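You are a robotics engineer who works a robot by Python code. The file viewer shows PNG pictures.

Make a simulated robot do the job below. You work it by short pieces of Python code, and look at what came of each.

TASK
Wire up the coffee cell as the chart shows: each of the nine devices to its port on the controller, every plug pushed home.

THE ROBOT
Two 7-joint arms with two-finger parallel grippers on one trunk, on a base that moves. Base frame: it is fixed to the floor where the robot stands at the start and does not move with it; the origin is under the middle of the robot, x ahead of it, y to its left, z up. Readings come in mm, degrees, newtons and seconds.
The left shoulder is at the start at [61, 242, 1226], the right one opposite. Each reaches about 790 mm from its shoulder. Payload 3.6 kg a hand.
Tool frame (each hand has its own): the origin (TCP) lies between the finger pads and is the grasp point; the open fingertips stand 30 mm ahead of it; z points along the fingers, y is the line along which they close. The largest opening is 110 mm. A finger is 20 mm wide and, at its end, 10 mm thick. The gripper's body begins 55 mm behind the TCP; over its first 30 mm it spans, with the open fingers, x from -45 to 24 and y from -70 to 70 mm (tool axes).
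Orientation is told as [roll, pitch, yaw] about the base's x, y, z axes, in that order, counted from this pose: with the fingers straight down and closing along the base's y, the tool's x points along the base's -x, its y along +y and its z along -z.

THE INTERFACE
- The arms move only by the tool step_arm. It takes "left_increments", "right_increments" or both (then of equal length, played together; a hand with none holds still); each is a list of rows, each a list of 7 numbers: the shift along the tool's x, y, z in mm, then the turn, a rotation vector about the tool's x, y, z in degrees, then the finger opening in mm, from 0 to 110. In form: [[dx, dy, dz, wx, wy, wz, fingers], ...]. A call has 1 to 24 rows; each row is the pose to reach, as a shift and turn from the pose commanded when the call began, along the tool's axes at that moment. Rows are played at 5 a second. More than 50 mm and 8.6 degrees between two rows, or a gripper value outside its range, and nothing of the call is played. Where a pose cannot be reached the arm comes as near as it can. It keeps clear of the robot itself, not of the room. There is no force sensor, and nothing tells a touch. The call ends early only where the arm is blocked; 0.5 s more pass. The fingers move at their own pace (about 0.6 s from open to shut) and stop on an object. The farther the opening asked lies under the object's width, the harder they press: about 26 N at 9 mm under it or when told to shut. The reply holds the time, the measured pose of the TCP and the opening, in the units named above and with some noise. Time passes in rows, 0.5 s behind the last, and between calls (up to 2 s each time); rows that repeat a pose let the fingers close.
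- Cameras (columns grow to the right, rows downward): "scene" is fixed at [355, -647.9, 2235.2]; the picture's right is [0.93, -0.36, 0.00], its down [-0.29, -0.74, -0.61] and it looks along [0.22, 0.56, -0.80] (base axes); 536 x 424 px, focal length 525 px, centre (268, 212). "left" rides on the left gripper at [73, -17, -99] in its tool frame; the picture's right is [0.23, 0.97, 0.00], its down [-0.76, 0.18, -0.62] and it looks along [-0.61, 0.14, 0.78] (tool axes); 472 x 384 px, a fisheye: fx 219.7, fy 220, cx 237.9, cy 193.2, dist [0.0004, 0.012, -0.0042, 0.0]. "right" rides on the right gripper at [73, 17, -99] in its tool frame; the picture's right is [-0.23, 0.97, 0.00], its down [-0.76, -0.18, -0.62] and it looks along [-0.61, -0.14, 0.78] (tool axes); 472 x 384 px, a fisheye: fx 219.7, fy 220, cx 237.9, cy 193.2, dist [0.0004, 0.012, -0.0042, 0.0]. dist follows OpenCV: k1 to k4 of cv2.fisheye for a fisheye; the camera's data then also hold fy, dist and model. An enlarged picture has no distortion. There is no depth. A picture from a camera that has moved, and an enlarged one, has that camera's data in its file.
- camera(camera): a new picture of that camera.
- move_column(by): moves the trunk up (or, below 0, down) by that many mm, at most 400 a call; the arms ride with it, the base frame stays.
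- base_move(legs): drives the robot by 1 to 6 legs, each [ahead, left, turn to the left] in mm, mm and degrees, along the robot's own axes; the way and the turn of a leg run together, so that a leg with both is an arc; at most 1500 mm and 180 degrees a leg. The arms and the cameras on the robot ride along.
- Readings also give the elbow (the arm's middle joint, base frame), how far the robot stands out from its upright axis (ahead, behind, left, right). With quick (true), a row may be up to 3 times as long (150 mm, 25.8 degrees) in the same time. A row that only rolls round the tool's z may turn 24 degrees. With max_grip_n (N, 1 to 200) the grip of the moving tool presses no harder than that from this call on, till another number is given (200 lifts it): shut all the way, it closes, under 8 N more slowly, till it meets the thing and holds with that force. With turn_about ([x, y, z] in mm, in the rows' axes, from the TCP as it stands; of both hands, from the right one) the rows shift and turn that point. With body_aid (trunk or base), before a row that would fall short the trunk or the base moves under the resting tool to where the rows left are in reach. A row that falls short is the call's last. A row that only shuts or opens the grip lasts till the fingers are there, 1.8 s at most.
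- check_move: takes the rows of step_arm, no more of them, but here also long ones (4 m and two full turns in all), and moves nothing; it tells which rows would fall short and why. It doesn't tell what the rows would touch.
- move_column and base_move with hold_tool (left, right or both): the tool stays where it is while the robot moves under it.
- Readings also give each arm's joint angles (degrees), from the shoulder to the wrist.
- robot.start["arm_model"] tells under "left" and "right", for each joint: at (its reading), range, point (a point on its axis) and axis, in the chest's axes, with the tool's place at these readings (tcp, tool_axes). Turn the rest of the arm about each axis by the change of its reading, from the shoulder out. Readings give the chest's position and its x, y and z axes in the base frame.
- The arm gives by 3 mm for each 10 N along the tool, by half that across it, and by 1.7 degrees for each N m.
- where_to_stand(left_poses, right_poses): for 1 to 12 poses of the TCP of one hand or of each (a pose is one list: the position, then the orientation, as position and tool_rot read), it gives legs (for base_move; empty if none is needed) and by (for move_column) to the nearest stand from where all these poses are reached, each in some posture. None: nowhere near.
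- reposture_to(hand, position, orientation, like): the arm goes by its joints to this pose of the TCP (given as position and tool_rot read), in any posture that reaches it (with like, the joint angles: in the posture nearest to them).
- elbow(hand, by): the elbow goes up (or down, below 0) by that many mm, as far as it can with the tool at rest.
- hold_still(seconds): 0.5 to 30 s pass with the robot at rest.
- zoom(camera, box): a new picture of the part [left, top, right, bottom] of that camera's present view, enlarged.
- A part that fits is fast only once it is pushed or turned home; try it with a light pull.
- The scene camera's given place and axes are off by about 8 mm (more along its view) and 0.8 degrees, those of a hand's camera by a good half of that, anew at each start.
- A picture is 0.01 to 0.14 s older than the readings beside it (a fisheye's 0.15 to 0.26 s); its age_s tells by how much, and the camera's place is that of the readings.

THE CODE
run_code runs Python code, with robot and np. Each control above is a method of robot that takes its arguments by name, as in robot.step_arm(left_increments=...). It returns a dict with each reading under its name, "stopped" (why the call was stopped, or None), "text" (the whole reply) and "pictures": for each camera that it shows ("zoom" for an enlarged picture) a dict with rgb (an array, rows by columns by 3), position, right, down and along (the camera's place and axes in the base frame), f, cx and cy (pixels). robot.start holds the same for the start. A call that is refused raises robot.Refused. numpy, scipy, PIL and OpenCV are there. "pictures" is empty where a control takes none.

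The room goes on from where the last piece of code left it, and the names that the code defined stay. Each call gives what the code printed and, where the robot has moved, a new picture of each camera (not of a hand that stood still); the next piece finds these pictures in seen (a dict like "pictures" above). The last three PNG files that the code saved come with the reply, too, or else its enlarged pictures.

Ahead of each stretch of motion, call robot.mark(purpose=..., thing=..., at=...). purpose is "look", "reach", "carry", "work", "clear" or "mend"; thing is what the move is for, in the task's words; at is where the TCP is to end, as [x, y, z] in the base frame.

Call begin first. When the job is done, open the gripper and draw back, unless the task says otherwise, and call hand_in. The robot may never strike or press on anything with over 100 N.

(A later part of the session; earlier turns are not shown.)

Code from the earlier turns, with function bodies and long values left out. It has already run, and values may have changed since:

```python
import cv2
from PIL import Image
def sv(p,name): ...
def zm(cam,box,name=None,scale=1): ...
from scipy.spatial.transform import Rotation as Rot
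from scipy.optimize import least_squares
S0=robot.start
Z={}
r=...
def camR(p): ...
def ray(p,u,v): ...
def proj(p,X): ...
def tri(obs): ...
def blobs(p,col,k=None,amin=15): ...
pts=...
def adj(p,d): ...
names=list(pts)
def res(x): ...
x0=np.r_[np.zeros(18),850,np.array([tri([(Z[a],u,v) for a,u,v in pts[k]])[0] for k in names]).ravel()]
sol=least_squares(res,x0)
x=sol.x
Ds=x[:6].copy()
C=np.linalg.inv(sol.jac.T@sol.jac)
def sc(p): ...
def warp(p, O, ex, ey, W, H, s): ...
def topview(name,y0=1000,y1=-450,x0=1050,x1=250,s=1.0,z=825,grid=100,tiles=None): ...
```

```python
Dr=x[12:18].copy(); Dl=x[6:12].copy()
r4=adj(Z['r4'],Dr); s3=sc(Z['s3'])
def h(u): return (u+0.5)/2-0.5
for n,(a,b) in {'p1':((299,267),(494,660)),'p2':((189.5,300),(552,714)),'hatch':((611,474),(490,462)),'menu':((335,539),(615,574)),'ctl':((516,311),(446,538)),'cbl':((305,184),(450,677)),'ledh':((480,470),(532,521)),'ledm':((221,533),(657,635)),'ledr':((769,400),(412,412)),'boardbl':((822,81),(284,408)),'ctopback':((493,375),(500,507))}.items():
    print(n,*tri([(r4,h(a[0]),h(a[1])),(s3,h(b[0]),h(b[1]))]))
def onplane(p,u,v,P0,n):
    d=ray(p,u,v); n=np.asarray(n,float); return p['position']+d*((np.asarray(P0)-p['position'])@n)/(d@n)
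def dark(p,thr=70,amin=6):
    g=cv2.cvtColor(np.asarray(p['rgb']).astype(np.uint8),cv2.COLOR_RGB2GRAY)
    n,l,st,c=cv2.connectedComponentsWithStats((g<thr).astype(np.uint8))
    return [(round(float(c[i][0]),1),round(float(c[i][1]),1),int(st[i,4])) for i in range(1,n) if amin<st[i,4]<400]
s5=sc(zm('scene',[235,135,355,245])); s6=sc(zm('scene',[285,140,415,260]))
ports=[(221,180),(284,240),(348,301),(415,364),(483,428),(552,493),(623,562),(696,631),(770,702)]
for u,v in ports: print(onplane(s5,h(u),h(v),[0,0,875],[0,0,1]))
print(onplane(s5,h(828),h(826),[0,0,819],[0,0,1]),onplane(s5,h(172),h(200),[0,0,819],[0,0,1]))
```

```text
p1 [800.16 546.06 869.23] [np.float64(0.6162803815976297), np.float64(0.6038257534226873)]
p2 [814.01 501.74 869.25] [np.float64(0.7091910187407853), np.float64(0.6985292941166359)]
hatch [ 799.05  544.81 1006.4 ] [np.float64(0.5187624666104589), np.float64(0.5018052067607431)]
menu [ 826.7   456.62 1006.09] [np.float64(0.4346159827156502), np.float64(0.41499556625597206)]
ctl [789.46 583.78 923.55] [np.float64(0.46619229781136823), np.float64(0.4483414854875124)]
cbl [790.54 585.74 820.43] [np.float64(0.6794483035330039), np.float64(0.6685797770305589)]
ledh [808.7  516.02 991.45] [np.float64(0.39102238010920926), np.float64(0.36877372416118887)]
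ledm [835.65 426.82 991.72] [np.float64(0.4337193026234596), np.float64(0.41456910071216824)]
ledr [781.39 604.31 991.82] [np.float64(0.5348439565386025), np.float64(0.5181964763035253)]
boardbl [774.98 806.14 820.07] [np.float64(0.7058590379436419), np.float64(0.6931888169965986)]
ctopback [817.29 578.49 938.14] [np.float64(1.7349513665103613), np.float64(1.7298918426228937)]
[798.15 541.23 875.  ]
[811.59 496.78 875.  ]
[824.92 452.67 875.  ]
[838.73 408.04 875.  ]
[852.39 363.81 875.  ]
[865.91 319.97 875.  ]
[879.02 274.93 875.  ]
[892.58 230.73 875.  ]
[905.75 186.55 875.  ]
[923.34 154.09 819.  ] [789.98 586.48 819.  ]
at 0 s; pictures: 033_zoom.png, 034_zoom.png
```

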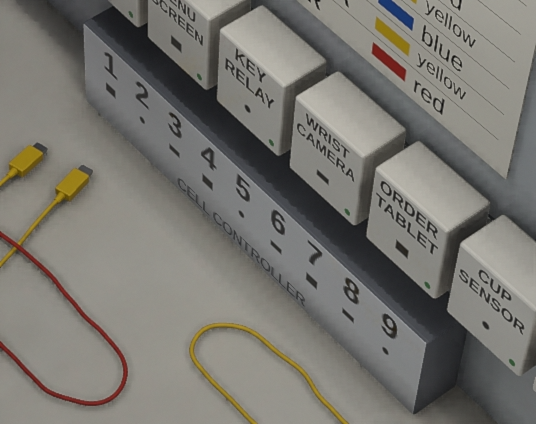

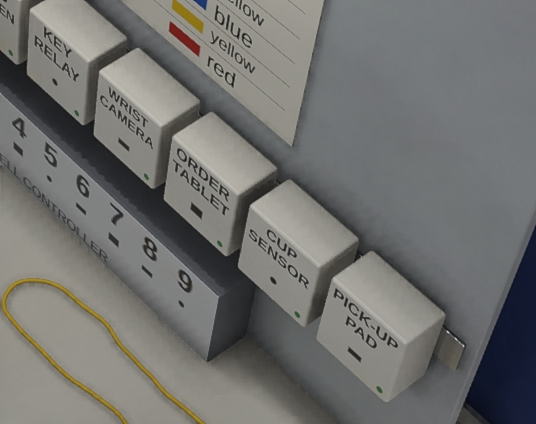

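```python
PH=np.radians(16.9); EA=np.array([np.cos(PH),np.sin(PH),0]); EB=np.array([-np.sin(PH),np.cos(PH),0]); EZ=np.array([0,0,1.])
PO=onplane(s5,h(483),h(428),[0,0,869.2],[0,0,1]); PO[2]=0; print(PO)
def P2B(v): v=np.asarray(v,float); return PO+v[...,0:1]*EA+v[...,1:2]*EB+v[...,2:3]*EZ
def B2P(X): d=np.asarray(X,float)-PO; return np.stack([d@EA,d@EB,d@EZ],-1)
def topP(name,b0=850,b1=-850,a0=100,a1=-650,s=1.0,z=825,grid=100):
    W=int((b0-b1)/s);H=int((a0-a1)/s); out=np.zeros((H,W,3),np.uint8)
    c=sc(S0['pictures']['scene'])
    uv=proj(c,P2B(np.array([[a,b,z] for a in (a0,a1) for b in (b0,b1)])))
    l,t=np.maximum(uv.min(0),0); r_,bb=np.minimum(uv.max(0),[536,424])
    step=100 if s<1 else 150
    for u in np.arange(l,r_,step):
        for v in np.arange(t,bb,step*0.78):
            u0=int(np.clip(u-3,0,536-step-6)); v0=int(np.clip(v-3,0,424-step*0.78-6))
            bx=[u0,v0,u0+step+6,int(v0+step*0.78+6)]
            p=sc(zm('scene',bx)); o,ok=warp(p,P2B([a0,b0,z]),-EB,-EA,W,H,s); out[ok]=o[ok]
    raw=out.copy()
    if grid:
        ov=out.copy()
        for y in range(int(np.ceil(b1/grid)*grid),b0+1,grid):
            i=int((b0-y)/s); cv2.line(ov,(i,0),(i,H),(0,255,0),1); cv2.putText(out,str(y),(i+2,H-4),0,.4,(255,255,255),1); cv2.putText(ov,str(y),(i+2,H-4),0,.4,(255,255,255),1)
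        for xx in range(int(np.ceil(a1/grid)*grid),a0+1,grid):
            j=int((a0-xx)/s); cv2.line(ov,(0,j),(W,j),(0,255,0),1); cv2.putText(out,str(xx),(2,j-2),0,.4,(255,255,255),1); cv2.putText(ov,str(xx),(2,j-2),0,.4,(255,255,255),1)
        out=cv2.addWeighted(ov,.25,out,.75,0)
    Image.fromarray(out).save(name); return raw
top0=topP('a.png')
p=sc(zm('scene',[70,100,190,215]))
o,ok=warp(p,[375-150,275,1230+280],[1,0,0],[0,0,-1],600,760,0.5)
for k in range(-150,151,50): cv2.line(o,(300+k*2,0),(300+k*2,760),(0,255,0),1)
for k in range(-50,281,50): cv2.line(o,(0,560-k*2),(600,560-k*2),(0,255,0),1)
Image.fromarray(o).save('b.png')
zm('scene',[70,100,190,215],'c.png',2)
print(B2P([0,0,0]),B2P([829,456,0]))
```

```text
[854.48 368.12   0.  ]
[-924.59 -103.82    0.  ] [ 1.17 91.5   0.  ]
at 0 s; pictures: a.png, b.png, c.png
```

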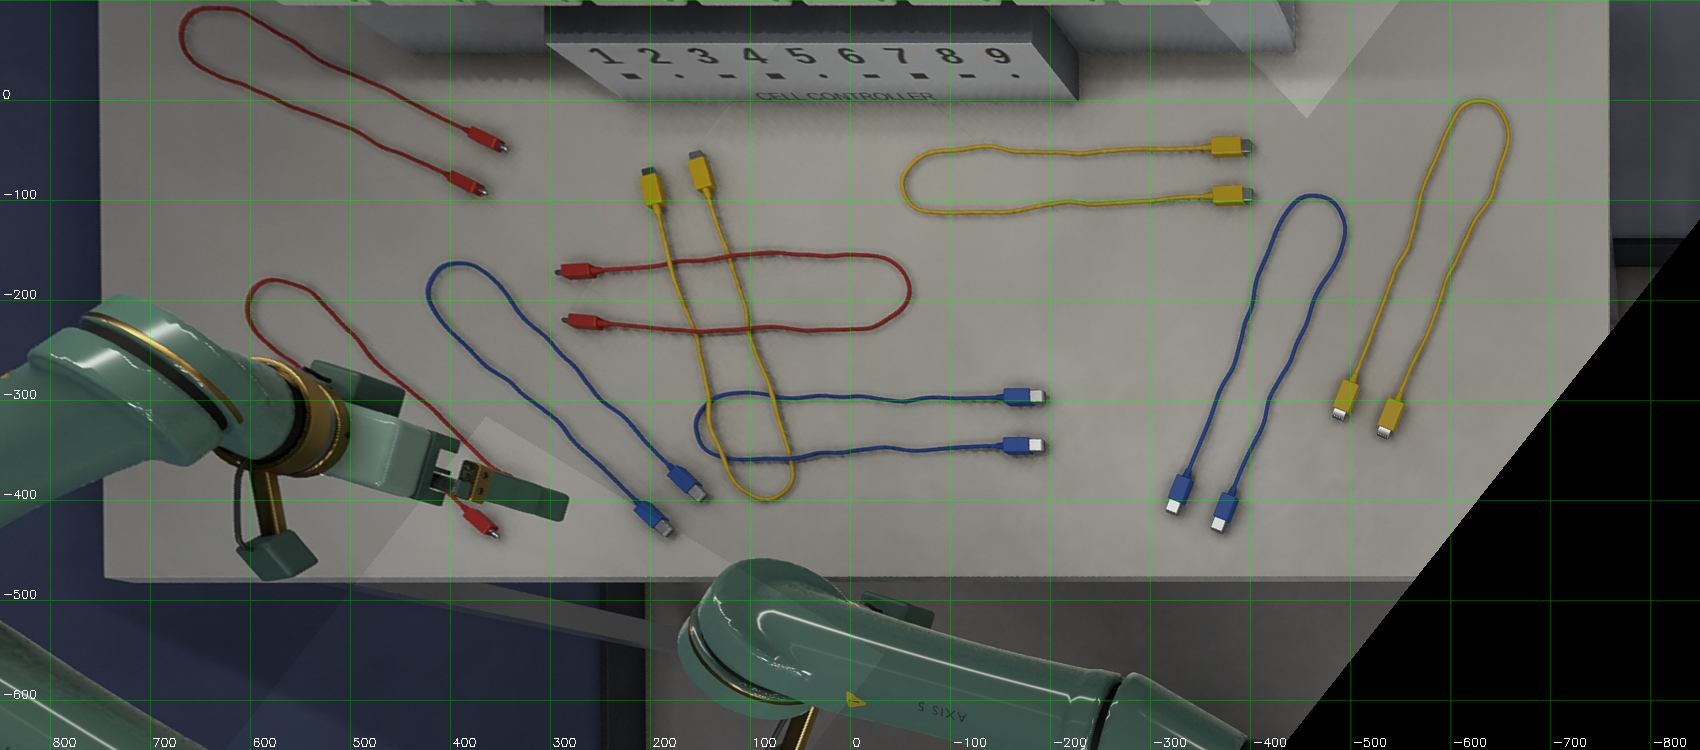

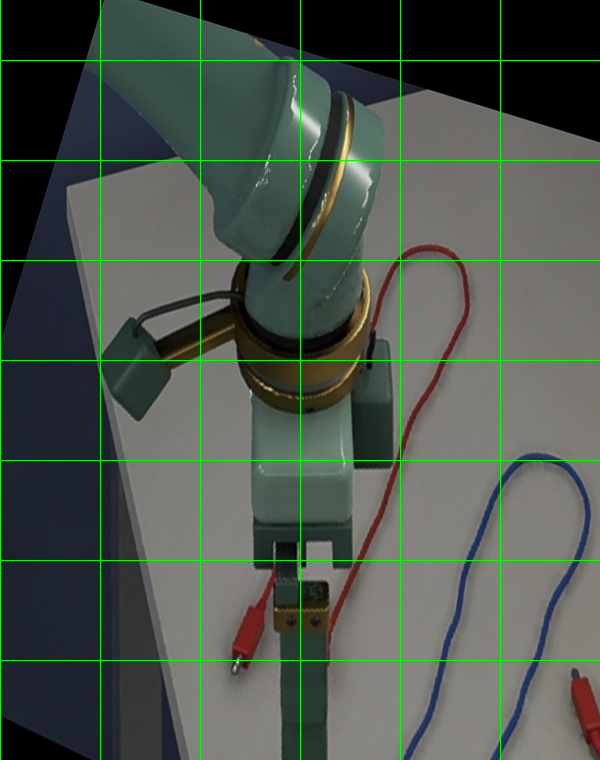

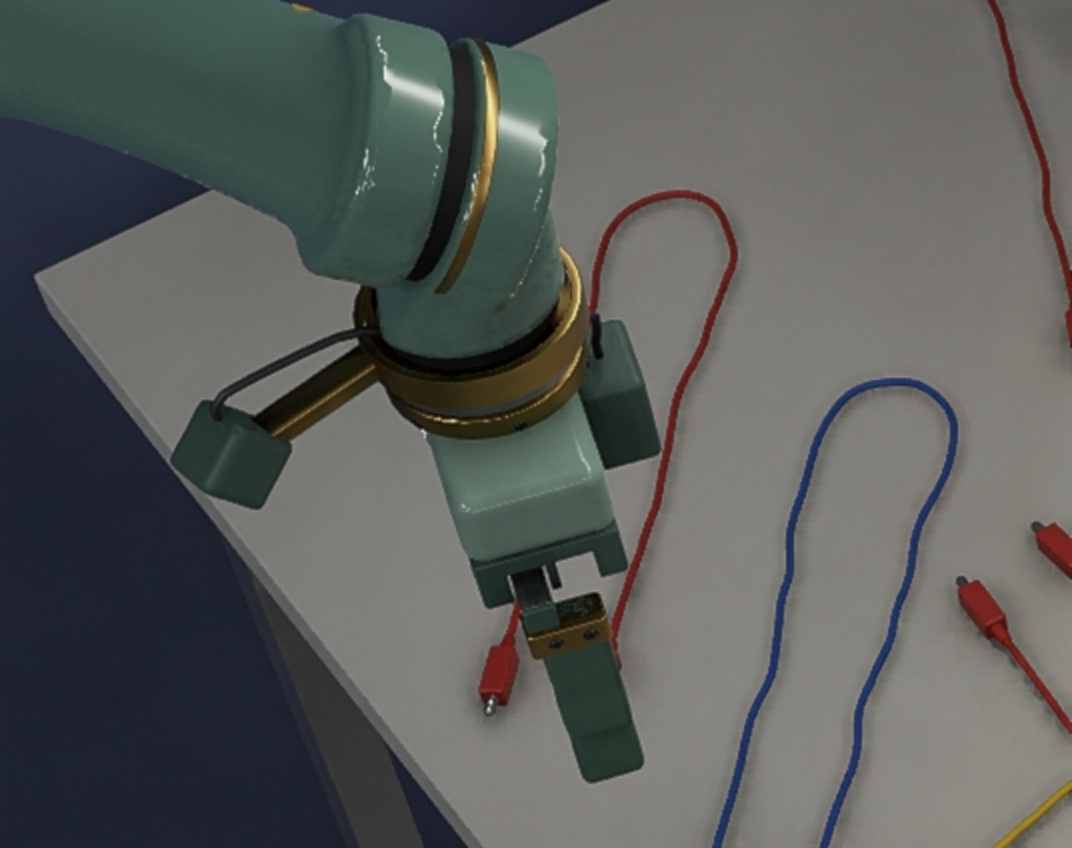

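```python
zm('scene',[168,180,238,255],'a.png',2)
pl=zm('left',[110,0,300,90],'b.png',2); pr=zm('right',[150,0,340,90],'c.png',2)
print(pl['f'],pr['f'])
```

```text
349.7 364.2
at 0 s; pictures: a.png, b.png, c.png
```

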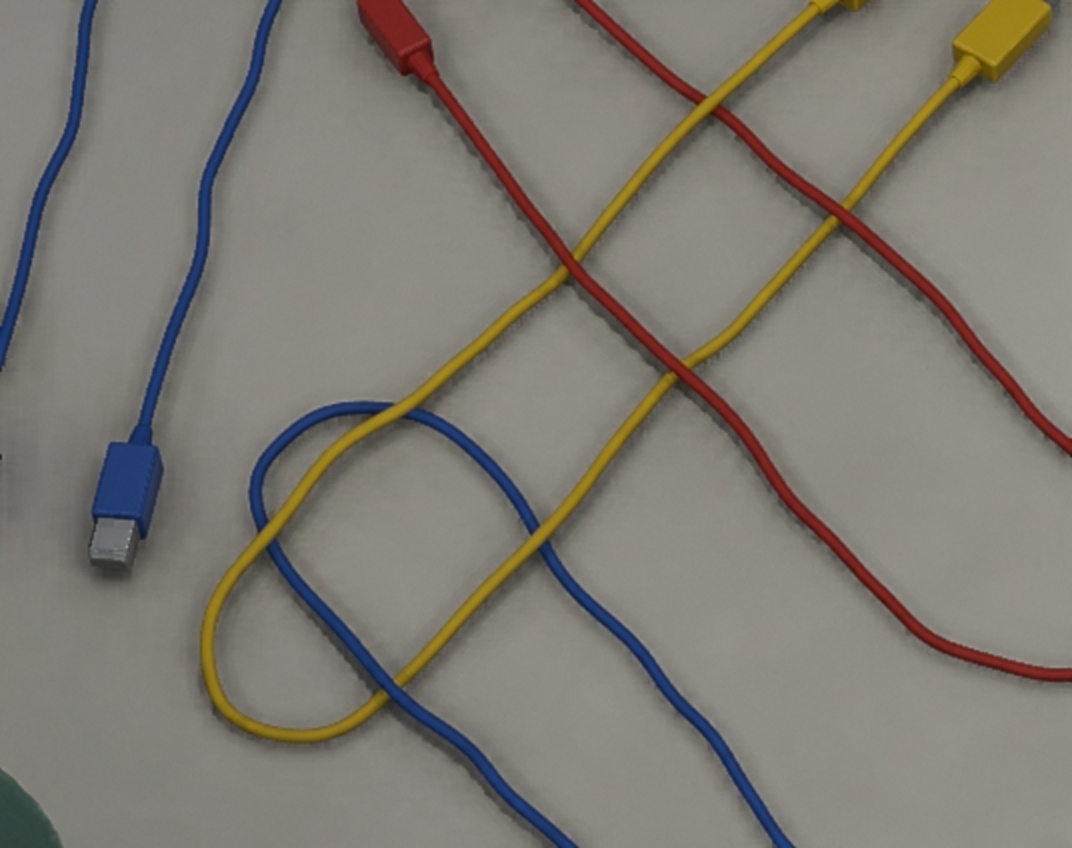

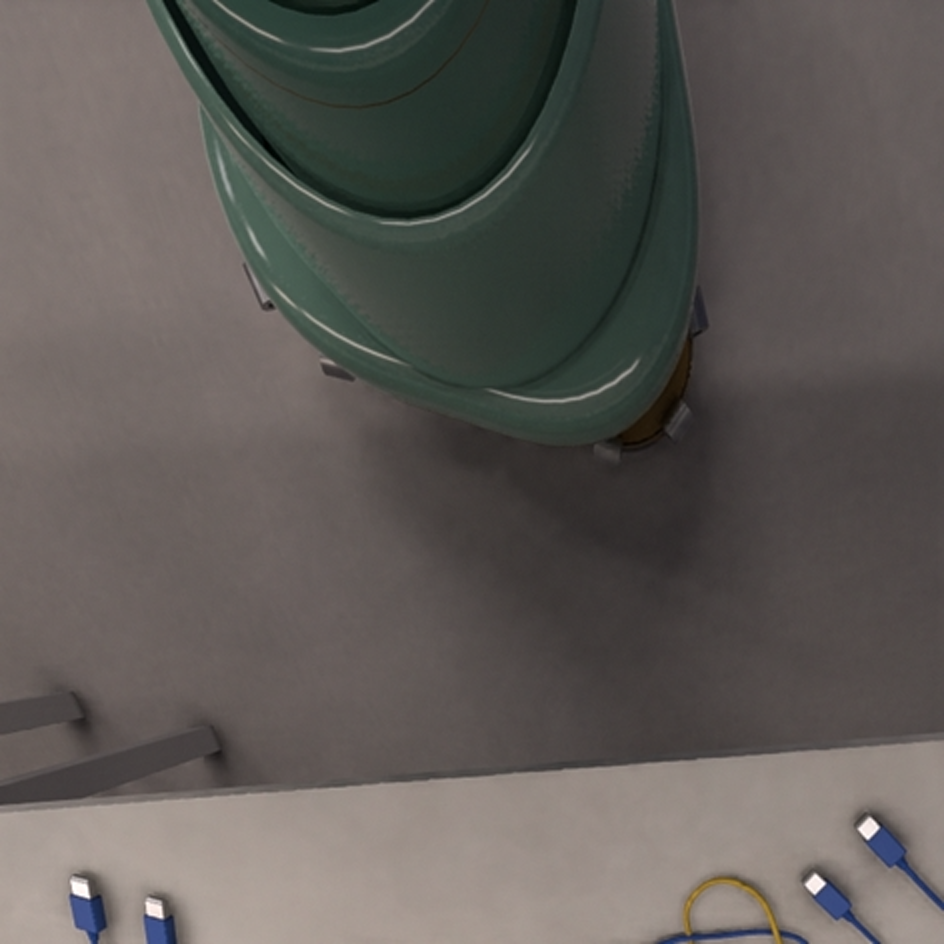

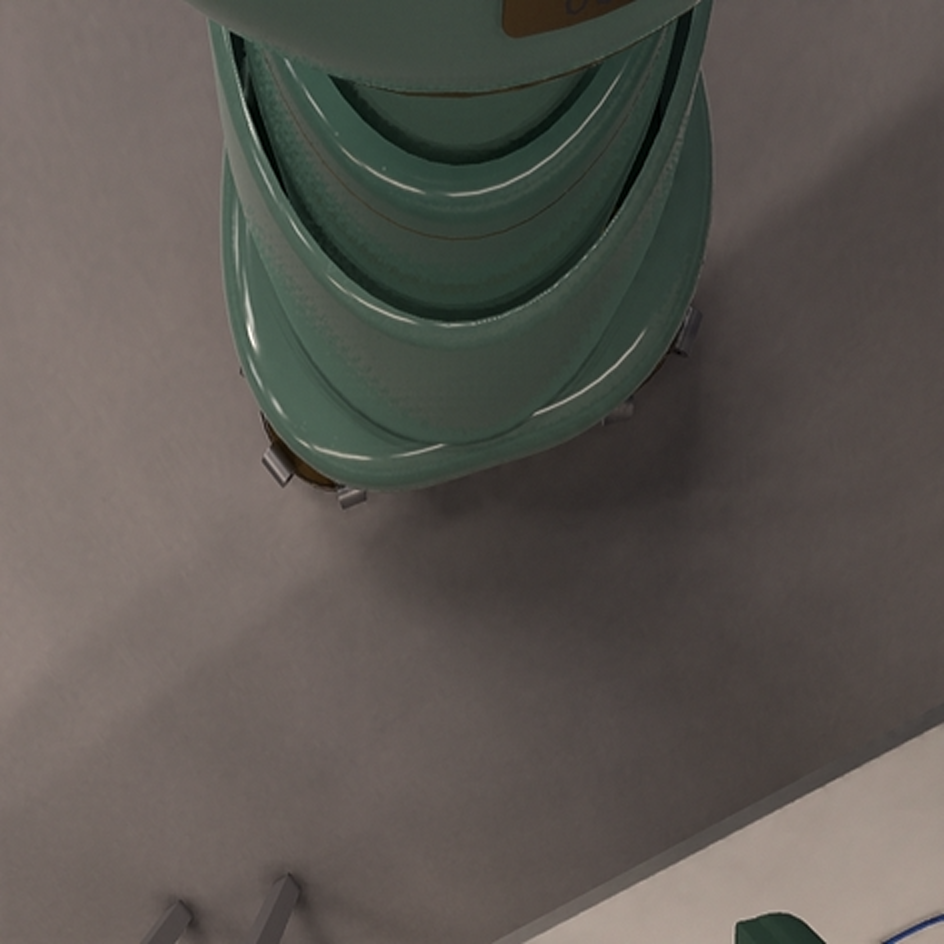

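```python
R0m=np.array([[-1,0,0],[0,1,0],[0,0,-1.]])
def rpy2R(o): return Rot.from_euler('xyz',o,degrees=True).as_matrix()@R0m
def R2rpy(R): return Rot.from_matrix(R@R0m.T).as_euler('xyz',degrees=True)
TILT=30
def Rg(head,tilt=None,roll=0):
    tilt=TILT if tilt is None else tilt
    return Rot.from_euler('xyz',[0,-tilt,0],degrees=True).as_matrix()@R0m if head is None else (Rot.from_euler('z',head+np.degrees(PH),degrees=True)*Rot.from_euler('x',roll,degrees=True)*Rot.from_euler('y',-tilt,degrees=True)).as_matrix()@R0m
print(Rg(0),R2rpy(Rg(0)))
def pose6(P,R): return [float(v) for v in P]+[float(v) for v in R2rpy(R)]
r=robot.where_to_stand(left_poses=[pose6(P2B([-28,b,888]),Rg(0)) for b in (186,0)],right_poses=[pose6(P2B([-28,b,888]),Rg(0)) for b in (-186,0)]); print(r['text'])
pl2=zm('left',[0,0,472,384],'a.png',2); pr2=zm('right',[0,0,472,384],'b.png',2)
zm('scene',[0,150,270,424],'c.png',2)
```

```text
[[-0.83 -0.29  0.48]
 [-0.25  0.96  0.15]
 [-0.5   0.   -0.87]] [  0.  -30.   16.9]
legs: [[300.0, 300.0, 0.0]]
by: 0.0
at 0 s; pictures: scene, a.png, b.png, c.png
```

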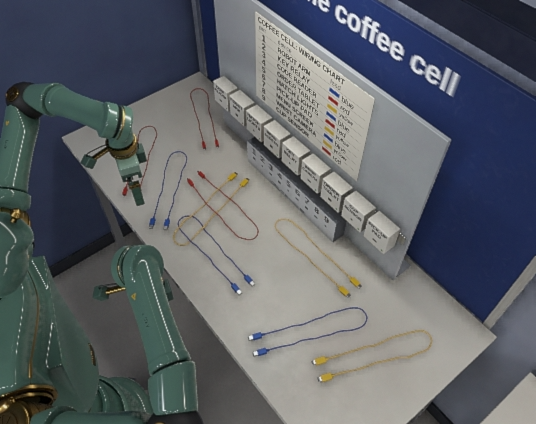

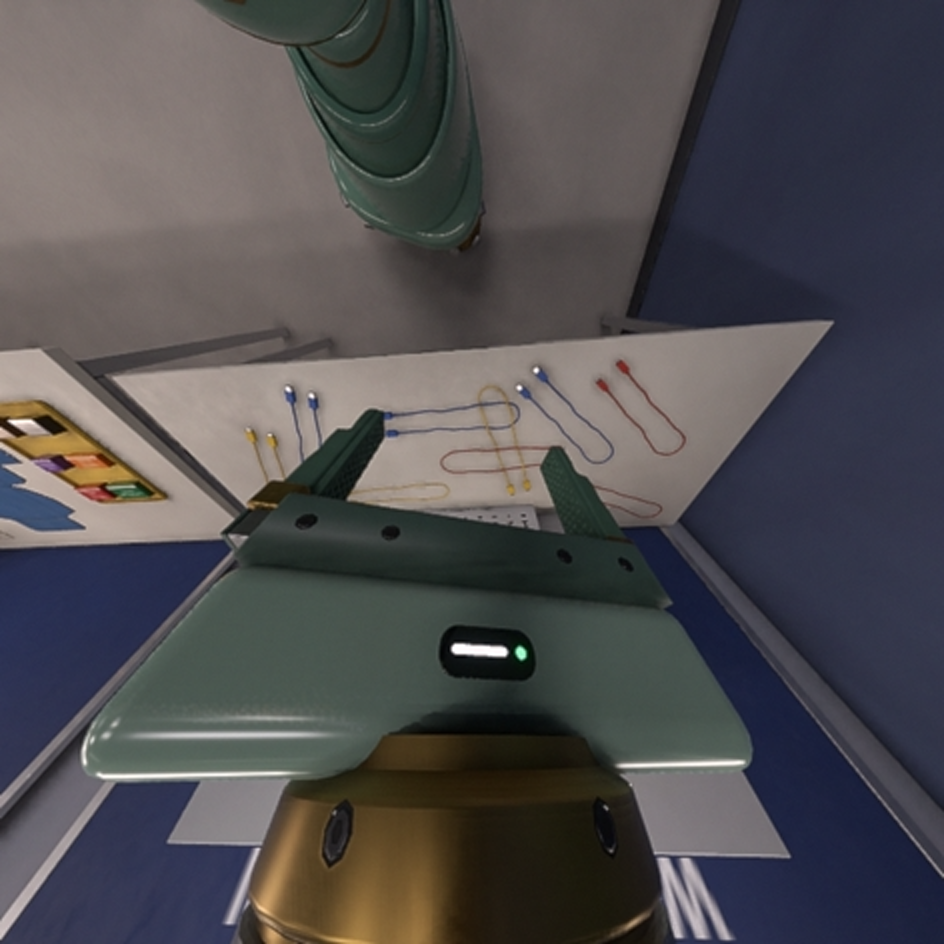

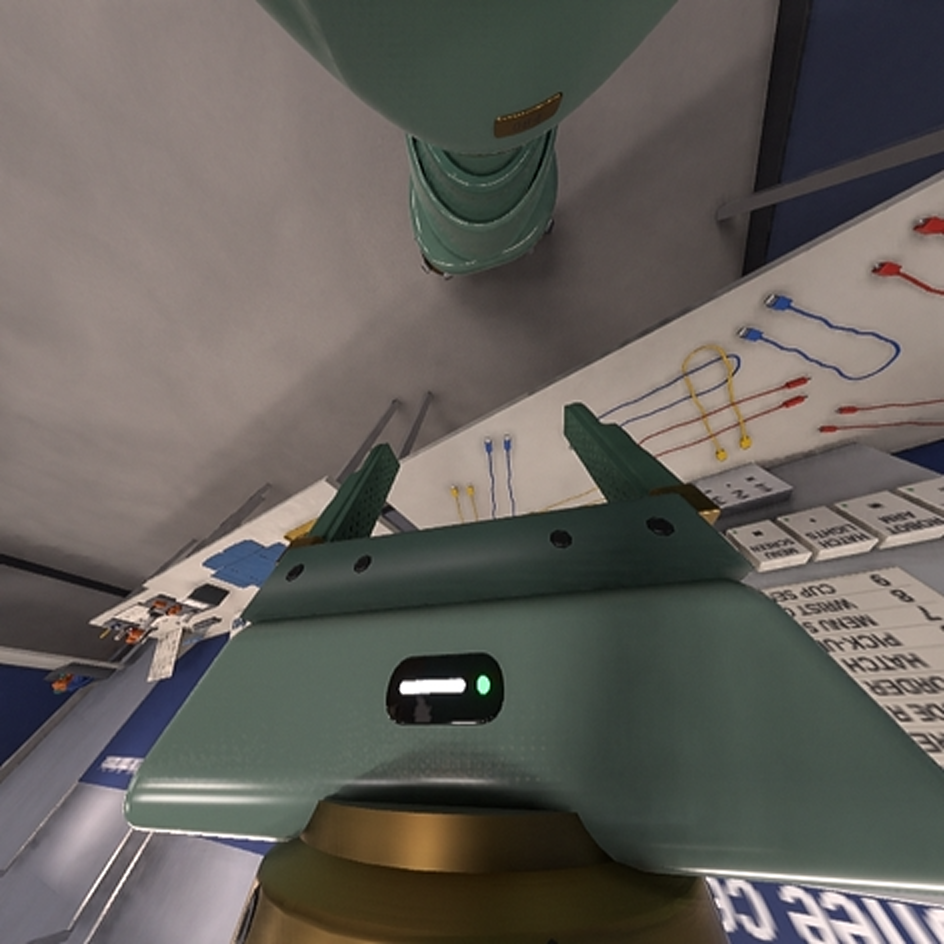

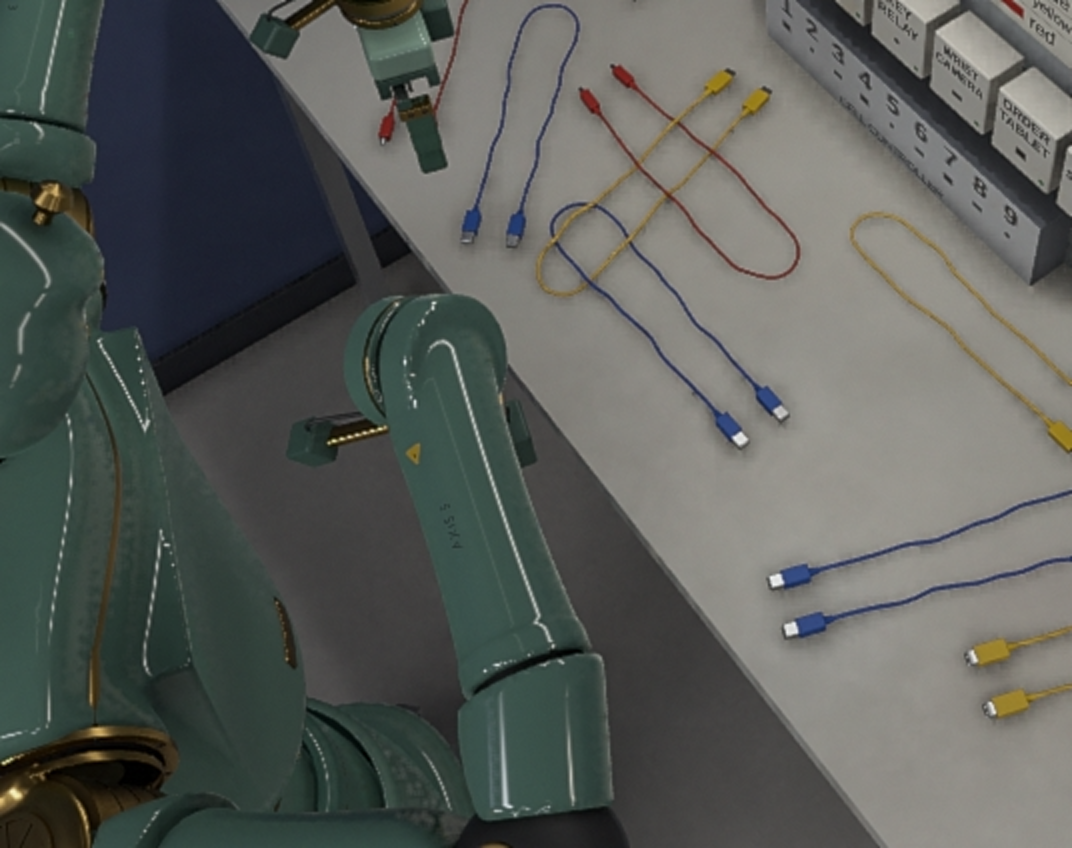

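```python
plA=adj(pl,Dl); prA=adj(pr,Dr)
for n,p,pp in [('L',plA,[(370,222),(440,380),(320,52),(450,420)]),('R',prA,[(470,325),(460,445),(465,195),(465,162),(470,92),(480,475)])]:
    for u,v in pp: print(n,(u,v),onplane(p,h(u),h(v),[0,0,0],[0,1,0]))
print('wheel',tri([(plA,h(607),h(453)),(prA,h(620),h(412))]),tri([(plA,h(337),h(369)),(prA,h(352),h(497))]))
# rim curves: triangulate by epipolar search
Lr=[(225,122),(260,160),(300,193),(350,215),(400,222),(450,212),(490,187),(530,140)]
Rr=[(270,215),(300,255),(330,283),(370,305),(410,318),(450,324),(490,320),(530,303),(570,272),(610,225)]
Rr=np.array(Rr,float); tt=np.linspace(0,len(Rr)-1,200); Ri=np.c_[np.interp(tt,range(len(Rr)),Rr[:,0]),np.interp(tt,range(len(Rr)),Rr[:,1])]
for u,v in Lr:
    c=[tri([(plA,h(u),h(v)),(prA,h(a),h(b))]) for a,b in Ri]; e=np.array([k[1][0] for k in c])
    idx=[i for i in range(1,199) if e[i]<e[i-1] and e[i]<e[i+1] and e[i]<1]
    print((u,v),[c[i][0] for i in idx])
# hand body y extent
pz=pl2
Tl=np.array(S0['left_position']); Rl=rpy2R(S0['left_tool_rot'])
for u,v in [(240,563),(672,605),(85,755),(750,765),(224,533)]:
    print((onplane(pz,h(u),h(v),Tl+Rl@[24,0,0],Rl[:,0])-Tl)@Rl)
```

```text
L (370, 222) [142.6    0.   500.45]
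L (440, 380) [190.28   0.   291.4 ]
L (320, 52) [ 99.66   0.   587.27]
L (450, 420) [213.22   0.   246.22]
R (470, 325) [ 93.64   0.   192.9 ]
R (460, 445) [ 131.85    0.   -427.56]
R (465, 195) [ 42.68   0.   337.11]
R (465, 162) [ 35.77   0.   376.98]
R (470, 92) [ 34.21   0.   483.59]
R (480, 475) [199.42   0.     6.89]
wheel (array([189.42, 160.26, 124.58]), [np.float64(0.20656185100064434), np.float64(0.20645320127654154)]) (array([ 189.12, -163.71,  113.48]), [np.float64(0.7753207063049601), np.float64(0.7738084366103722)])
(225, 122) [array([131.19, -75.6 , 551.59]), array([173.74,  10.17, 749.82])]
(260, 160) [array([146.02, -46.76, 572.02]), array([168.75,  -0.81, 685.07])]
(300, 193) []
(350, 215) [array([145.29,  -8.13, 518.78])]
(400, 222) [array([ 93.22, -44.91, 270.33]), array([141.69,  27.86, 521.73])]
(450, 212) [array([ -17.36, -109.78, -179.07]), array([129.16,  62.76, 521.29])]
(490, 187) [array([-200.5 , -199.06, -835.89])]
(530, 140) [array([ -614.38,  -369.46, -2147.36])]
[ 24.   -51.85 -77.81]
[ 24.    48.92 -76.74]
[  24.    -50.66 -100.91]
[  24.     43.42 -102.05]
[ 24.   -59.14 -72.01]
at 0 s; pictures: none, as the robot has not moved
```

```python
pS=sc(zm('scene',[0,150,270,424])); pR2=adj(pr2,Dr)
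print('plate',tri([(pS,h(285),h(632)),(pR2,h(527),h(115))]))
AM=S0['arm_model']
def rodr(a,t):
    K=np.array([[0,-a[2],a[1]],[a[2],0,-a[0]],[-a[1],a[0],0]]); return np.eye(3)+np.sin(t)*K+(1-np.cos(t))*K@K
MOD={}
for s in ('left','right'):
    m=AM[s]; ax=np.array(m['axis'],float); ax/=np.linalg.norm(ax,axis=1)[:,None]
    U,_,Vt=np.linalg.svd(np.array(m['tool_axes'],float).T)
    MOD[s]=dict(at=np.array(m['at']),pt=np.array(m['point'],float),ax=ax,rng=np.array(m['range'],float),tcp=np.array(m['tcp'],float),R=U@Vt)
def fk(s,q):
    m=MOD[s]; R=np.eye(3); t=np.zeros(3); P=np.zeros((7,3)); A=np.zeros((7,3)); d=np.radians(np.asarray(q)-m['at'])
    for i in range(7):
        P[i]=R@m['pt'][i]+t; A[i]=R@m['ax'][i]
        Ri=rodr(m['ax'][i],d[i]); t=t+R@(m['pt'][i]-Ri@m['pt'][i]); R=R@Ri
    return R@m['tcp']+t,R@m['R'],P,A
def logR(R):
    c=np.clip((np.trace(R)-1)/2,-1,1); t=np.arccos(c); v=np.array([R[2,1]-R[1,2],R[0,2]-R[2,0],R[1,0]-R[0,1]])/2
    return v if t<1e-6 else (v*t/np.sin(t) if t<3.1 else Rot.from_matrix(R).as_rotvec())
def ik(s,X,R,q0,it=60,marg=3,center=0.0):
    m=MOD[s]; q=np.array(q0,float); lo=m['rng'][:,0]+marg; hi=m['rng'][:,1]-marg; q=np.clip(q,lo,hi)
    for k in range(it):
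        x,r,P,A=fk(s,q); e=np.r_[X-x,200*logR(R@r.T)]; n=np.linalg.norm(e)
        if n<0.3 and (center==0 or k>3): return q,n
        if n>80: e=e*80/n
        J=np.r_[np.cross(A,x-P).T,200*A.T]; w=np.ones(7)
        for _ in range(3):
            Jw=J*w; Ji=Jw.T@np.linalg.inv(Jw@Jw.T+100*np.eye(6)); dq=Ji@e
            if center:
                u=(q-(lo+hi)/2)/((hi-lo)/2); g=-center*u**7*w; dq=dq+(g-Ji@(Jw@g))
            qn=q+np.degrees(dq); bad=((qn<lo)|(qn>hi))&(w>0)
            if not bad.any(): break
            w[bad]=0
        q=np.clip(qn,lo,hi)
    x,r,P,A=fk(s,q); return q,np.linalg.norm(np.r_[X-x,200*logR(R@r.T)])
CP0=np.array(S0['chest position']); CR0=np.array(S0['chest axes']).T
for s in MOD: x_,r_,P_,A_=fk(s,S0[s+'_joint angles']); print(CP0+CR0@x_,R2rpy(CR0@r_),CP0+CR0@P_[3], (P_-x_)@r_)
```

```text
plate (array([150.93,  -1.5 , 941.86]), [np.float64(1.3111899387741532), np.float64(1.311377313602972)])
[ 373.74  275.86 1230.57] [-0.03 -0.03  0.12] [ 190.43  492.08 1361.24] [[ 313.77 -101.71    5.11]
 [ 313.63  -33.71    5.08]
 [ 281.34   45.7   -32.65]
 [ 182.81  216.52 -130.88]
 [ 111.43  158.26 -160.09]
 [   0.01    0.02 -189.96]
 [  -0.08    0.01 -134.98]]
[ 335.22  -92.06 1214.52] [ 0.03  0.04 -0.01] [ 317.03 -375.08 1345.8 ] [[ 275.03  -81.89  -10.72]
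 [ 275.01 -149.89  -10.76]
 [ 201.34 -197.28  -43.81]
 [  18.24 -282.96 -131.41]
 [  -4.99 -193.47 -159.74]
 [   0.05   -0.05 -190.02]
 [   0.05   -0.06 -135.07]]
at 0 s; pictures: 061_zoom.png
```

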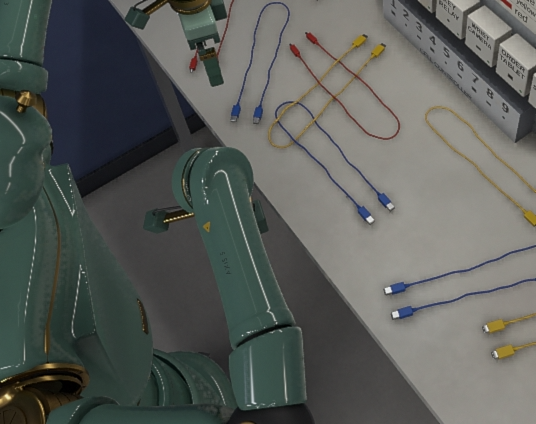

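```python
def chest(a,b,head,dz=-100,pitch=6.5):
    Rz=Rot.from_euler('z',head+np.degrees(PH),degrees=True).as_matrix()
    return P2B([a,b,0])+Rz@np.array([360*np.sin(np.radians(pitch)),0,1227.4+dz]), Rz@Rot.from_euler('y',pitch,degrees=True).as_matrix()
def wrap(a): return (a+180)%360-180
def sub1(ax,u,v):
    u=u-ax*(ax@u); v=v-ax*(ax@v); return np.degrees(np.arctan2(ax@np.cross(u,v),u@v))
def sub2(w1,w2,u,v):
    # R(w1,t1)R(w2,t2)u=v
    c=w1@w2; al=(c*(w2@u)-w1@v)/(c*c-1); be=(c*(w1@v)-w2@u)/(c*c-1); x=np.cross(w1,w2)
    g2=(u@u-al*al-be*be-2*al*be*c)/(x@x)
    if g2<0: return []
    return [(sub1(w1,z,v),sub1(w2,u,z)) for z in (al*w1+be*w2+sg*np.sqrt(g2)*x for sg in (1,-1))]
def allik(s,X,R,q3s=np.arange(-145,146,5)):
    m=MOD[s]; ax=m['ax']; S=m['pt'][1]; W0=m['pt'][5]; E=m['pt'][3]; W=X-190*R[:,2]; d=np.linalg.norm(W-S); out=[]
    qs=np.linspace(2,144,143)
    if 'dl' not in m: m['dl']=np.array([np.linalg.norm(E+rodr(ax[3],np.radians(q-m['at'][3]))@(W0-E)-S) for q in qs])
    dl=m['dl']; i0=np.argmax(dl)
    if d>dl[i0] or d<dl[-1]: return out
    q4=np.interp(d,dl[i0:][::-1],qs[i0:][::-1]); R4=rodr(ax[3],np.radians(q4-m['at'][3])); w=E+R4@(W0-E)-S
    for q3 in q3s:
        R3=rodr(ax[2],np.radians(q3-m['at'][2])); u=R3@w
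        for t1,t2 in sub2(ax[0],ax[1],u/np.linalg.norm(u),(W-S)/d):
            Ra=rodr(ax[0],np.radians(t1))@rodr(ax[1],np.radians(t2))@R3@R4; G=Ra.T@R@m['R'].T
            for t5,t6 in sub2(ax[4],ax[5],ax[6],G@ax[6]):
                G7=(rodr(ax[4],np.radians(t5))@rodr(ax[5],np.radians(t6))).T@G; v=m['R'][:,0]
                q=wrap(m['at']+[t1,t2,q3-m['at'][2],q4-m['at'][3],t5,t6,sub1(ax[6],v,G7@v)])
                if np.all(q>=m['rng'][:,0]) and np.all(q<=m['rng'][:,1]): out.append(q)
    return out
def GOFF(tilt=None):
    t=np.radians(TILT if tilt is None else tilt); return t
def pickpose(a,b,head,tilt=None):
    hd=np.radians(head); return P2B([a-14*np.cos(hd),b-14*np.sin(hd),852.5]),Rg(head,tilt)
def inspose(b,z): return P2B([-28,b,z+26]),Rg(0)
def show(s,name,pose,ch):
    X=(pose[0]-ch[0])@ch[1]; R=ch[1].T@pose[1]; sols=allik(s,X,R)
    d=np.linalg.norm(X-190*R[:,2]-MOD[s]['pt'][1])
    t=f'{name:7s} d={d:4.0f} '
    for sg in (1,-1):
        ss=np.array([q for q in sols if q[5]*sg>0 and q[2]<=20])
        if len(ss):
            mid=ss[np.argmin(abs(ss[:,2]+55))]
            t+=f"| {'+' if sg>0 else '-'} q3 {ss[:,2].min():.0f}..{ss[:,2].max():.0f} n{len(ss)} {np.round(mid).astype(int)} "
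        else: t+='| none '
    print(t)
chA=chest(-665,50,0); chB=chest(-665,190,-10)
print('A right')
for n,pz in [('Y2o',pickpose(-95,-377,-90)),('Y2i',pickpose(-47,-377,-80)),('Y3a',pickpose(-296,-495,160)),('Y3b',pickpose(-313,-541,160)),('B3a',pickpose(-392,-330,160)),('B3b',pickpose(-408,-375,160)),('B2',pickpose(-297,-167,-90)),('R2a',pickpose(-171,277,88)),('R2b',pickpose(-222,268,88))]+[(f'p{b}',inspose(b,869)) for b in (46,-46,-186)]+[(f'd{b}',inspose(b,1006)) for b in (93,-93,-372)]: show('right',n,pz,chA)
print('B left')
for n,pz in [('R0o',pickpose(-83,385,-110)),('R0i',pickpose(-39,365,-95)),('R1',pickpose(-420,372,-133)),('B1',pickpose(-417,200,-133)),('Y1',pickpose(-90,198,13)),('B2',pickpose(-345,-167,-90))]+[(f'p{b}',inspose(b,869)) for b in (186,93,0)]+[(f'd{b}',inspose(b,1006)) for b in (372,186,0)]: show('left',n,pz,chB)
print(MOD['left']['dl'].max())
```

```text
A right
Y2o     d= 527 | + q3 -145..20 n28 [  66   37  -55   69  164  134 -122] | - q3 -145..20 n34 [  66   37  -55   69   84 -134  158] 
Y2i     d= 555 | + q3 -145..20 n27 [  66   29  -45   57  159  122 -131] | - q3 -145..20 n34 [  70   31  -55   57   71 -119  136] 
Y3a     d= 545 | + q3 -145..20 n28 [  60   66  -55   62 -159  151  -49] | - q3 -145..-15 n22 [  60   66  -55   62  146 -151 -104] 
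Y3b     d= 563 | + q3 -145..20 n28 [  61   66  -55   53 -162  150  -59] | - q3 -145..-15 n23 [  61   66  -55   53  142 -150 -114] 
B3a     d= 377 | + q3 -145..20 n34 [  46   80  -55  114 -122  122   10] | - q3 -145..20 n33 [  46   80  -55  114  142 -122  -86] 
B3b     d= 387 | + q3 -145..20 n39 [  43   87  -55  111 -118  118    3] | - q3 -145..20 n38 [  43   87  -55  111  141 -118  -98] 
B2      d= 353 | + q3 -145..-100 n10 [  86   33 -100  120 -163  144  -59] | - q3 -145..-95 n11 [  82   34  -95  120  135 -153 -119] 
R2a     d= 571 | + q3 -130..-50 n17 [  65  -21  -55   48 -152   88  120] | - q3 -130..-50 n17 [ 65 -21 -55  48  79 -88  -8] 
R2b     d= 528 | + q3 -135..-60 n16 [  59  -14  -60   69 -157   94  130] | - q3 -135..-45 n19 [ 56 -16 -55  69  76 -98   5] 
p46     d= 541 | + q3 -145..-15 n17 [  65   -6  -45   63  162  107 -172] | - q3 -145..-15 n27 [  70   -2  -55   63   58 -104   81] 
p-46    d= 508 | + q3 -145..0 n22 [  79   19  -75   76 -160   93 -151] | - q3 -145..0 n30 [  68   13  -55   76   66 -104   79] 
p-186   d= 486 | + q3 -145..20 n27 [  70   35  -60   84 -160   93 -167] | - q3 -145..20 n34 [ 67  34 -55  84  73 -96  68] 
d93     d= 564 | + q3 -145..-25 n17 [  95   -7  -70   52 -162  107 -159] | - q3 -145..-25 n25 [  89  -10  -55   52   74 -114   86] 
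d-93    d= 497 | + q3 -145..10 n27 [  89   24  -65   80 -161  111 -168] | - q3 -145..10 n32 [  84   21  -55   80   88 -119   85] 
d-372   d= 519 | + q3 -75..20 n16 [  85   51  -55   72 -144   99  164] | - q3 -145..20 n36 [  85   51  -55   72   97 -100   45] 
B left
R0o     d= 534 | + q3 -145..0 n27 [  66   45  -55   66 -119  109   60] | - q3 -125..0 n26 [  66   45  -55   66  131 -109  -50] 
R0i     d= 548 | + q3 -145..20 n30 [  68   41  -55   60 -118  100   76] | - q3 -125..20 n30 [  68   41  -55   60  123 -100  -43] 
R1      d= 246 | + q3 -145..20 n36 [  36   82  -55  143 -110   81   87] | - q3 -145..20 n35 [ 36  82 -55 143 117 -81 -47] 
B1      d= 282 | + q3 -145..-45 n21 [  39   35  -55  135 -144  115  102] | - q3 -145..-35 n23 [  39   35  -55  135  112 -115   -2] 
Y1      d= 454 | + q3 -145..-10 n20 [  56   14  -55   93  151  130 -154] | - q3 -145..-10 n28 [  56   14  -55   93   66 -130  121] 
B2      d= 535 | + q3 -90..-80 n3 [  68  -23  -80   66 -148   80  162] | - q3 -100..-80 n5 [ 68 -23 -80  66  77 -80  27] 
p186    d= 502 | + q3 -145..0 n20 [  62    9  -45   78  161  116 -169] | - q3 -145..0 n30 [  67   13  -55   78   65 -112   92] 
p93     d= 551 | + q3 -145..-35 n18 [  69   -5  -50   59  164  108 -161] | - q3 -145..-15 n27 [  71   -4  -55   59   57 -106   90] 
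p0      d= 611 | none | none 
d372    d= 449 | + q3 -145..20 n26 [  85   45  -60   95 -159  115 -168] | - q3 -145..20 n31 [  82   44  -55   95   96 -119   89] 
d186    d= 503 | + q3 -145..0 n23 [  96   19  -75   78 -159  113 -152] | - q3 -145..0 n30 [  84   13  -55   78   87 -129  102] 
d0      d= 611 | none | none 
602.8403683731744
at 0 s; pictures: none, as the robot has not moved
```

```python
pL2=adj(pl2,Dl)
for u,v in [(728,5),(690,150),(640,315)]: print('wall',B2P(onplane(pL2,h(u),h(v),[0,0,100],[0,0,1])))
for u,v in [(828,321),(115,375),(500,347)]: print('edge',B2P(onplane(pL2,h(u),h(v),[0,0,820],[0,0,1])))
ST=dict(S0)
def upd(r):
    for k,v in r.items():
        if k not in('pictures',): ST[k]=v
    return r
robot.mark(purpose='reach',thing='yellow lead',at=[float(v) for v in P2B([-95,-363,852])])
r=upd(robot.move_column(by=-110)); print(r['text'])
```

```text
wall [-1112.81   774.1    100.  ]
wall [-884.02  798.21  100.  ]
wall [-438.38  814.74  100.  ]
edge [-476.16  737.85  820.  ]
edge [-479.   -743.82  820.  ]
edge [-475.26  110.11  820.  ]
time_s: 1.9
left_position: [384.6, 276.2, 1112.1]
left_tool_rot: [0.0, 1.5, 0.0]
left_width: 109.8
left_joint angles: [169.4, 55.1, -132.6, 120.4, 163.6, -109.8, 86.7]
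left_elbow: [190.9, 486.1, 1286.0]
right_position: [334.5, -92.1, 1105.7]
right_tool_rot: [0.0, -0.2, 0.1]
right_width: 109.9
right_joint angles: [129.9, 30.9, -79.9, 123.9, -96.5, 118.1, -122.9]
right_elbow: [344.6, -374.4, 1250.7]
trunk travel left (down, up): [-231.0, 532.0]
robot x, y, heading: [1.8, 3.9, 0.0]
stands out: [444.0, 275.0, 562.0, 441.0]
chest position: [77.2, 0.4, 1118.2]
chest axes: [[0.9768, 0.0, -0.2143], [-0.0001, 1.0, 0.0], [0.2143, 0.0, 0.9768]]
the left hand was carried 10.0 mm aside
at 2 s; pictures: scene, right, left
```

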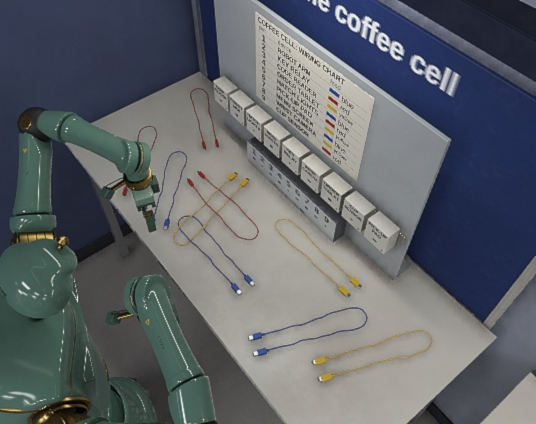

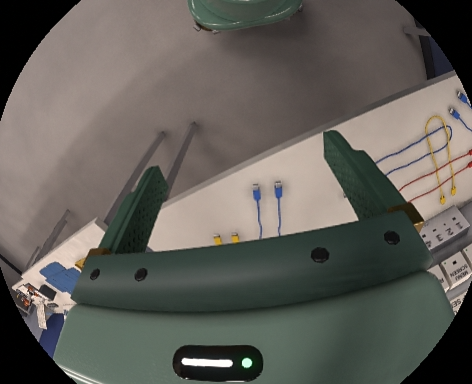

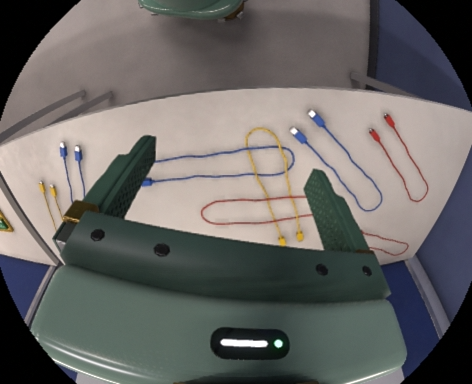

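```python
LOG=[]
def logpose(r):
    for s in ('left','right'):
        if s in r.get('pictures',{}): print(s,'cam in tool',(r['pictures'][s]['position']-ST[s+'_position'])@rpy2R(ST[s+'_tool_rot']))
for s in ('left','right'):
    p=seen[s]; print(s,(p['position']-ST[s+'_position'])@rpy2R(ST[s+'_tool_rot']), rpy2R(ST[s+'_tool_rot']).T@camR(p)*1000)
    x_,r_,_,_=fk(s,ST[s+'_joint angles']); print(np.array(ST['chest position'])+np.array(ST['chest axes']).T@x_)
p=sc(zm('scene',[0,240,200,424]))
o,ok=warp(p,[-50,0,1350],[1,0,0],[0,0,-1],400,900,1)
for k in range(0,351,50): cv2.line(o,(50+k,0),(50+k,900),(0,255,0),1)
for k in range(500,1351,100): cv2.line(o,(0,1350-k),(400,1350-k),(0,255,0),1); cv2.putText(o,str(k),(360,1350-k-2),0,.4,(255,255,255),1)
Image.fromarray(o).save('a.png')
Z['l5']=zm('left',[270,95,440,265],'b.png',2); Z['r5']=zm('right',[200,165,300,255],'c.png',2)
```

```text
left [ 72.93 -18.   -99.33] [[ 229.43 -762.28 -605.1 ]
 [ 973.3   178.4   144.3 ]
 [  -2.09 -622.07  782.93]]
[ 384.7   276.27 1110.54]
right [ 73.32  17.83 -99.06] [[-228.9  -762.66 -605.02]
 [ 973.4  -179.43 -142.06]
 [  -0.2  -621.44  783.42]]
[ 334.26  -91.51 1104.61]
at 2 s; pictures: a.png, b.png, c.png
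```

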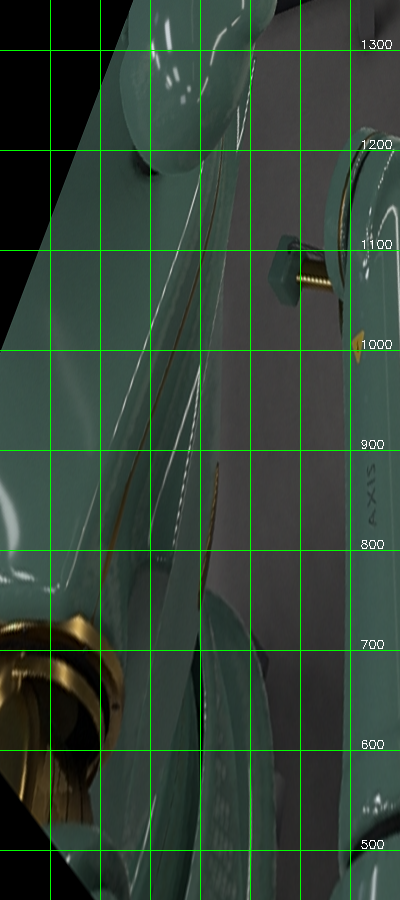

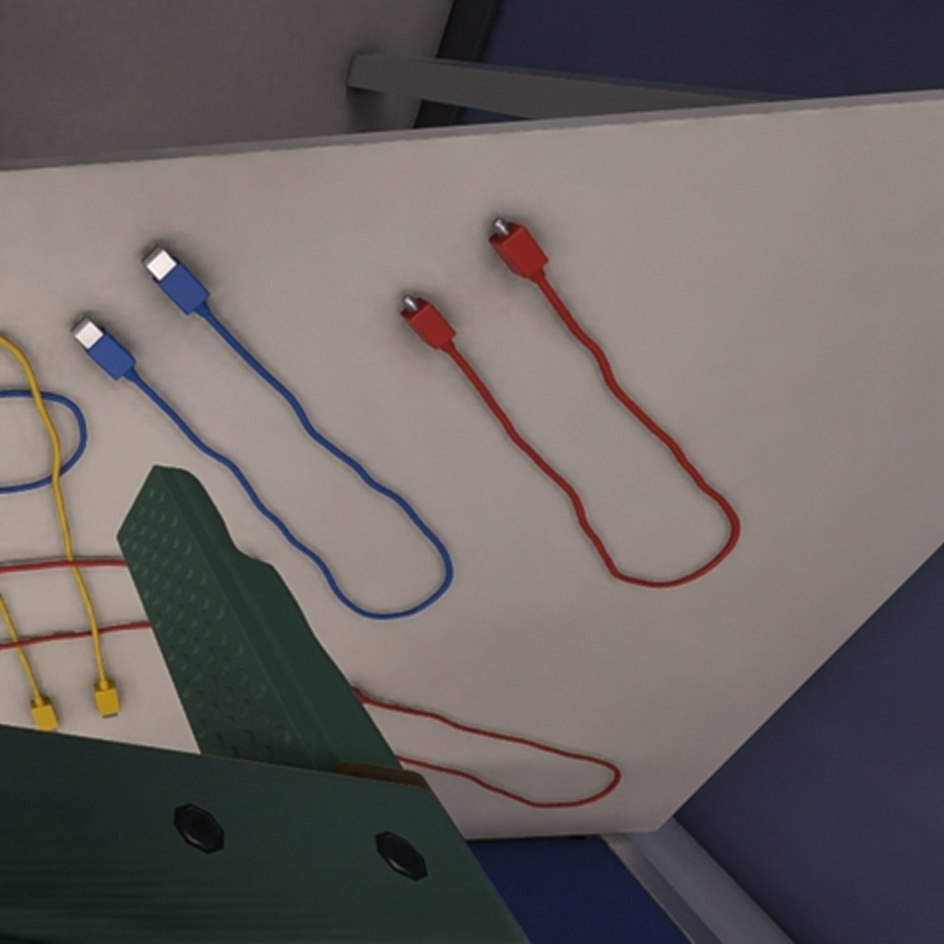

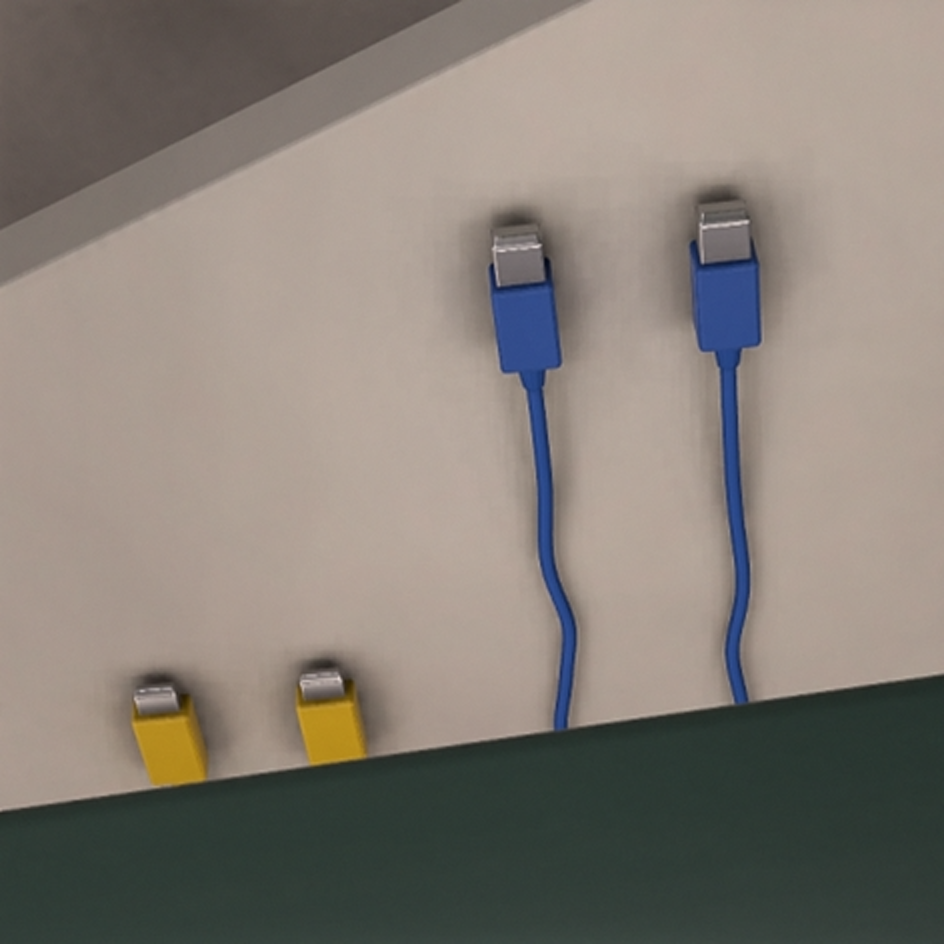

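```python
def leg_to(a,b,head):
    x0,y0,h0=ST['robot x, y, heading']; T=P2B([a,b,0]); d=T[:2]-[x0,y0]; th=np.radians(head+np.degrees(PH)-h0)
    an=np.radians(h0)+th/2; Rm=np.array([[np.cos(an),np.sin(an)],[-np.sin(an),np.cos(an)]]); v=Rm@d/(np.sinc(th/2/np.pi))
    return [float(v[0]),float(v[1]),float(np.degrees(th))]
lg=leg_to(-680,40,0); print(lg)
r=upd(robot.base_move(legs=[lg])); print(r['text']); print(B2P(list(ST['robot x, y, heading'][:2])+[0]))
```

```text
[219.24439318513285, 175.24092730625577, 16.9]
time_s: 5.3
left_position: [478.8, 582.2, 1111.8]
left_tool_rot: [0.2, 1.7, 17.1]
left_width: 109.8
left_joint angles: [169.4, 55.2, -132.6, 120.4, 163.6, -109.8, 86.7]
left_elbow: [230.2, 725.8, 1290.5]
right_position: [536.2, 214.7, 1105.1]
right_tool_rot: [0.0, 0.0, 16.9]
right_width: 109.9
right_joint angles: [129.9, 30.9, -79.9, 123.9, -96.5, 118.0, -122.9]
right_elbow: [630.4, -56.6, 1251.3]
trunk travel left (down, up): [-232.0, 531.0]
robot x, y, heading: [191.0, 205.0, 16.9]
stands out: [445.0, 307.0, 562.0, 441.0]
chest position: [265.3, 226.8, 1119.0]
chest axes: [[0.9344, 0.2841, -0.2149], [-0.2909, 0.9568, 0.0001], [0.2056, 0.0624, 0.9766]]
[-682.25   36.8     0.  ]
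at 5 s; pictures: scene, right, left
```

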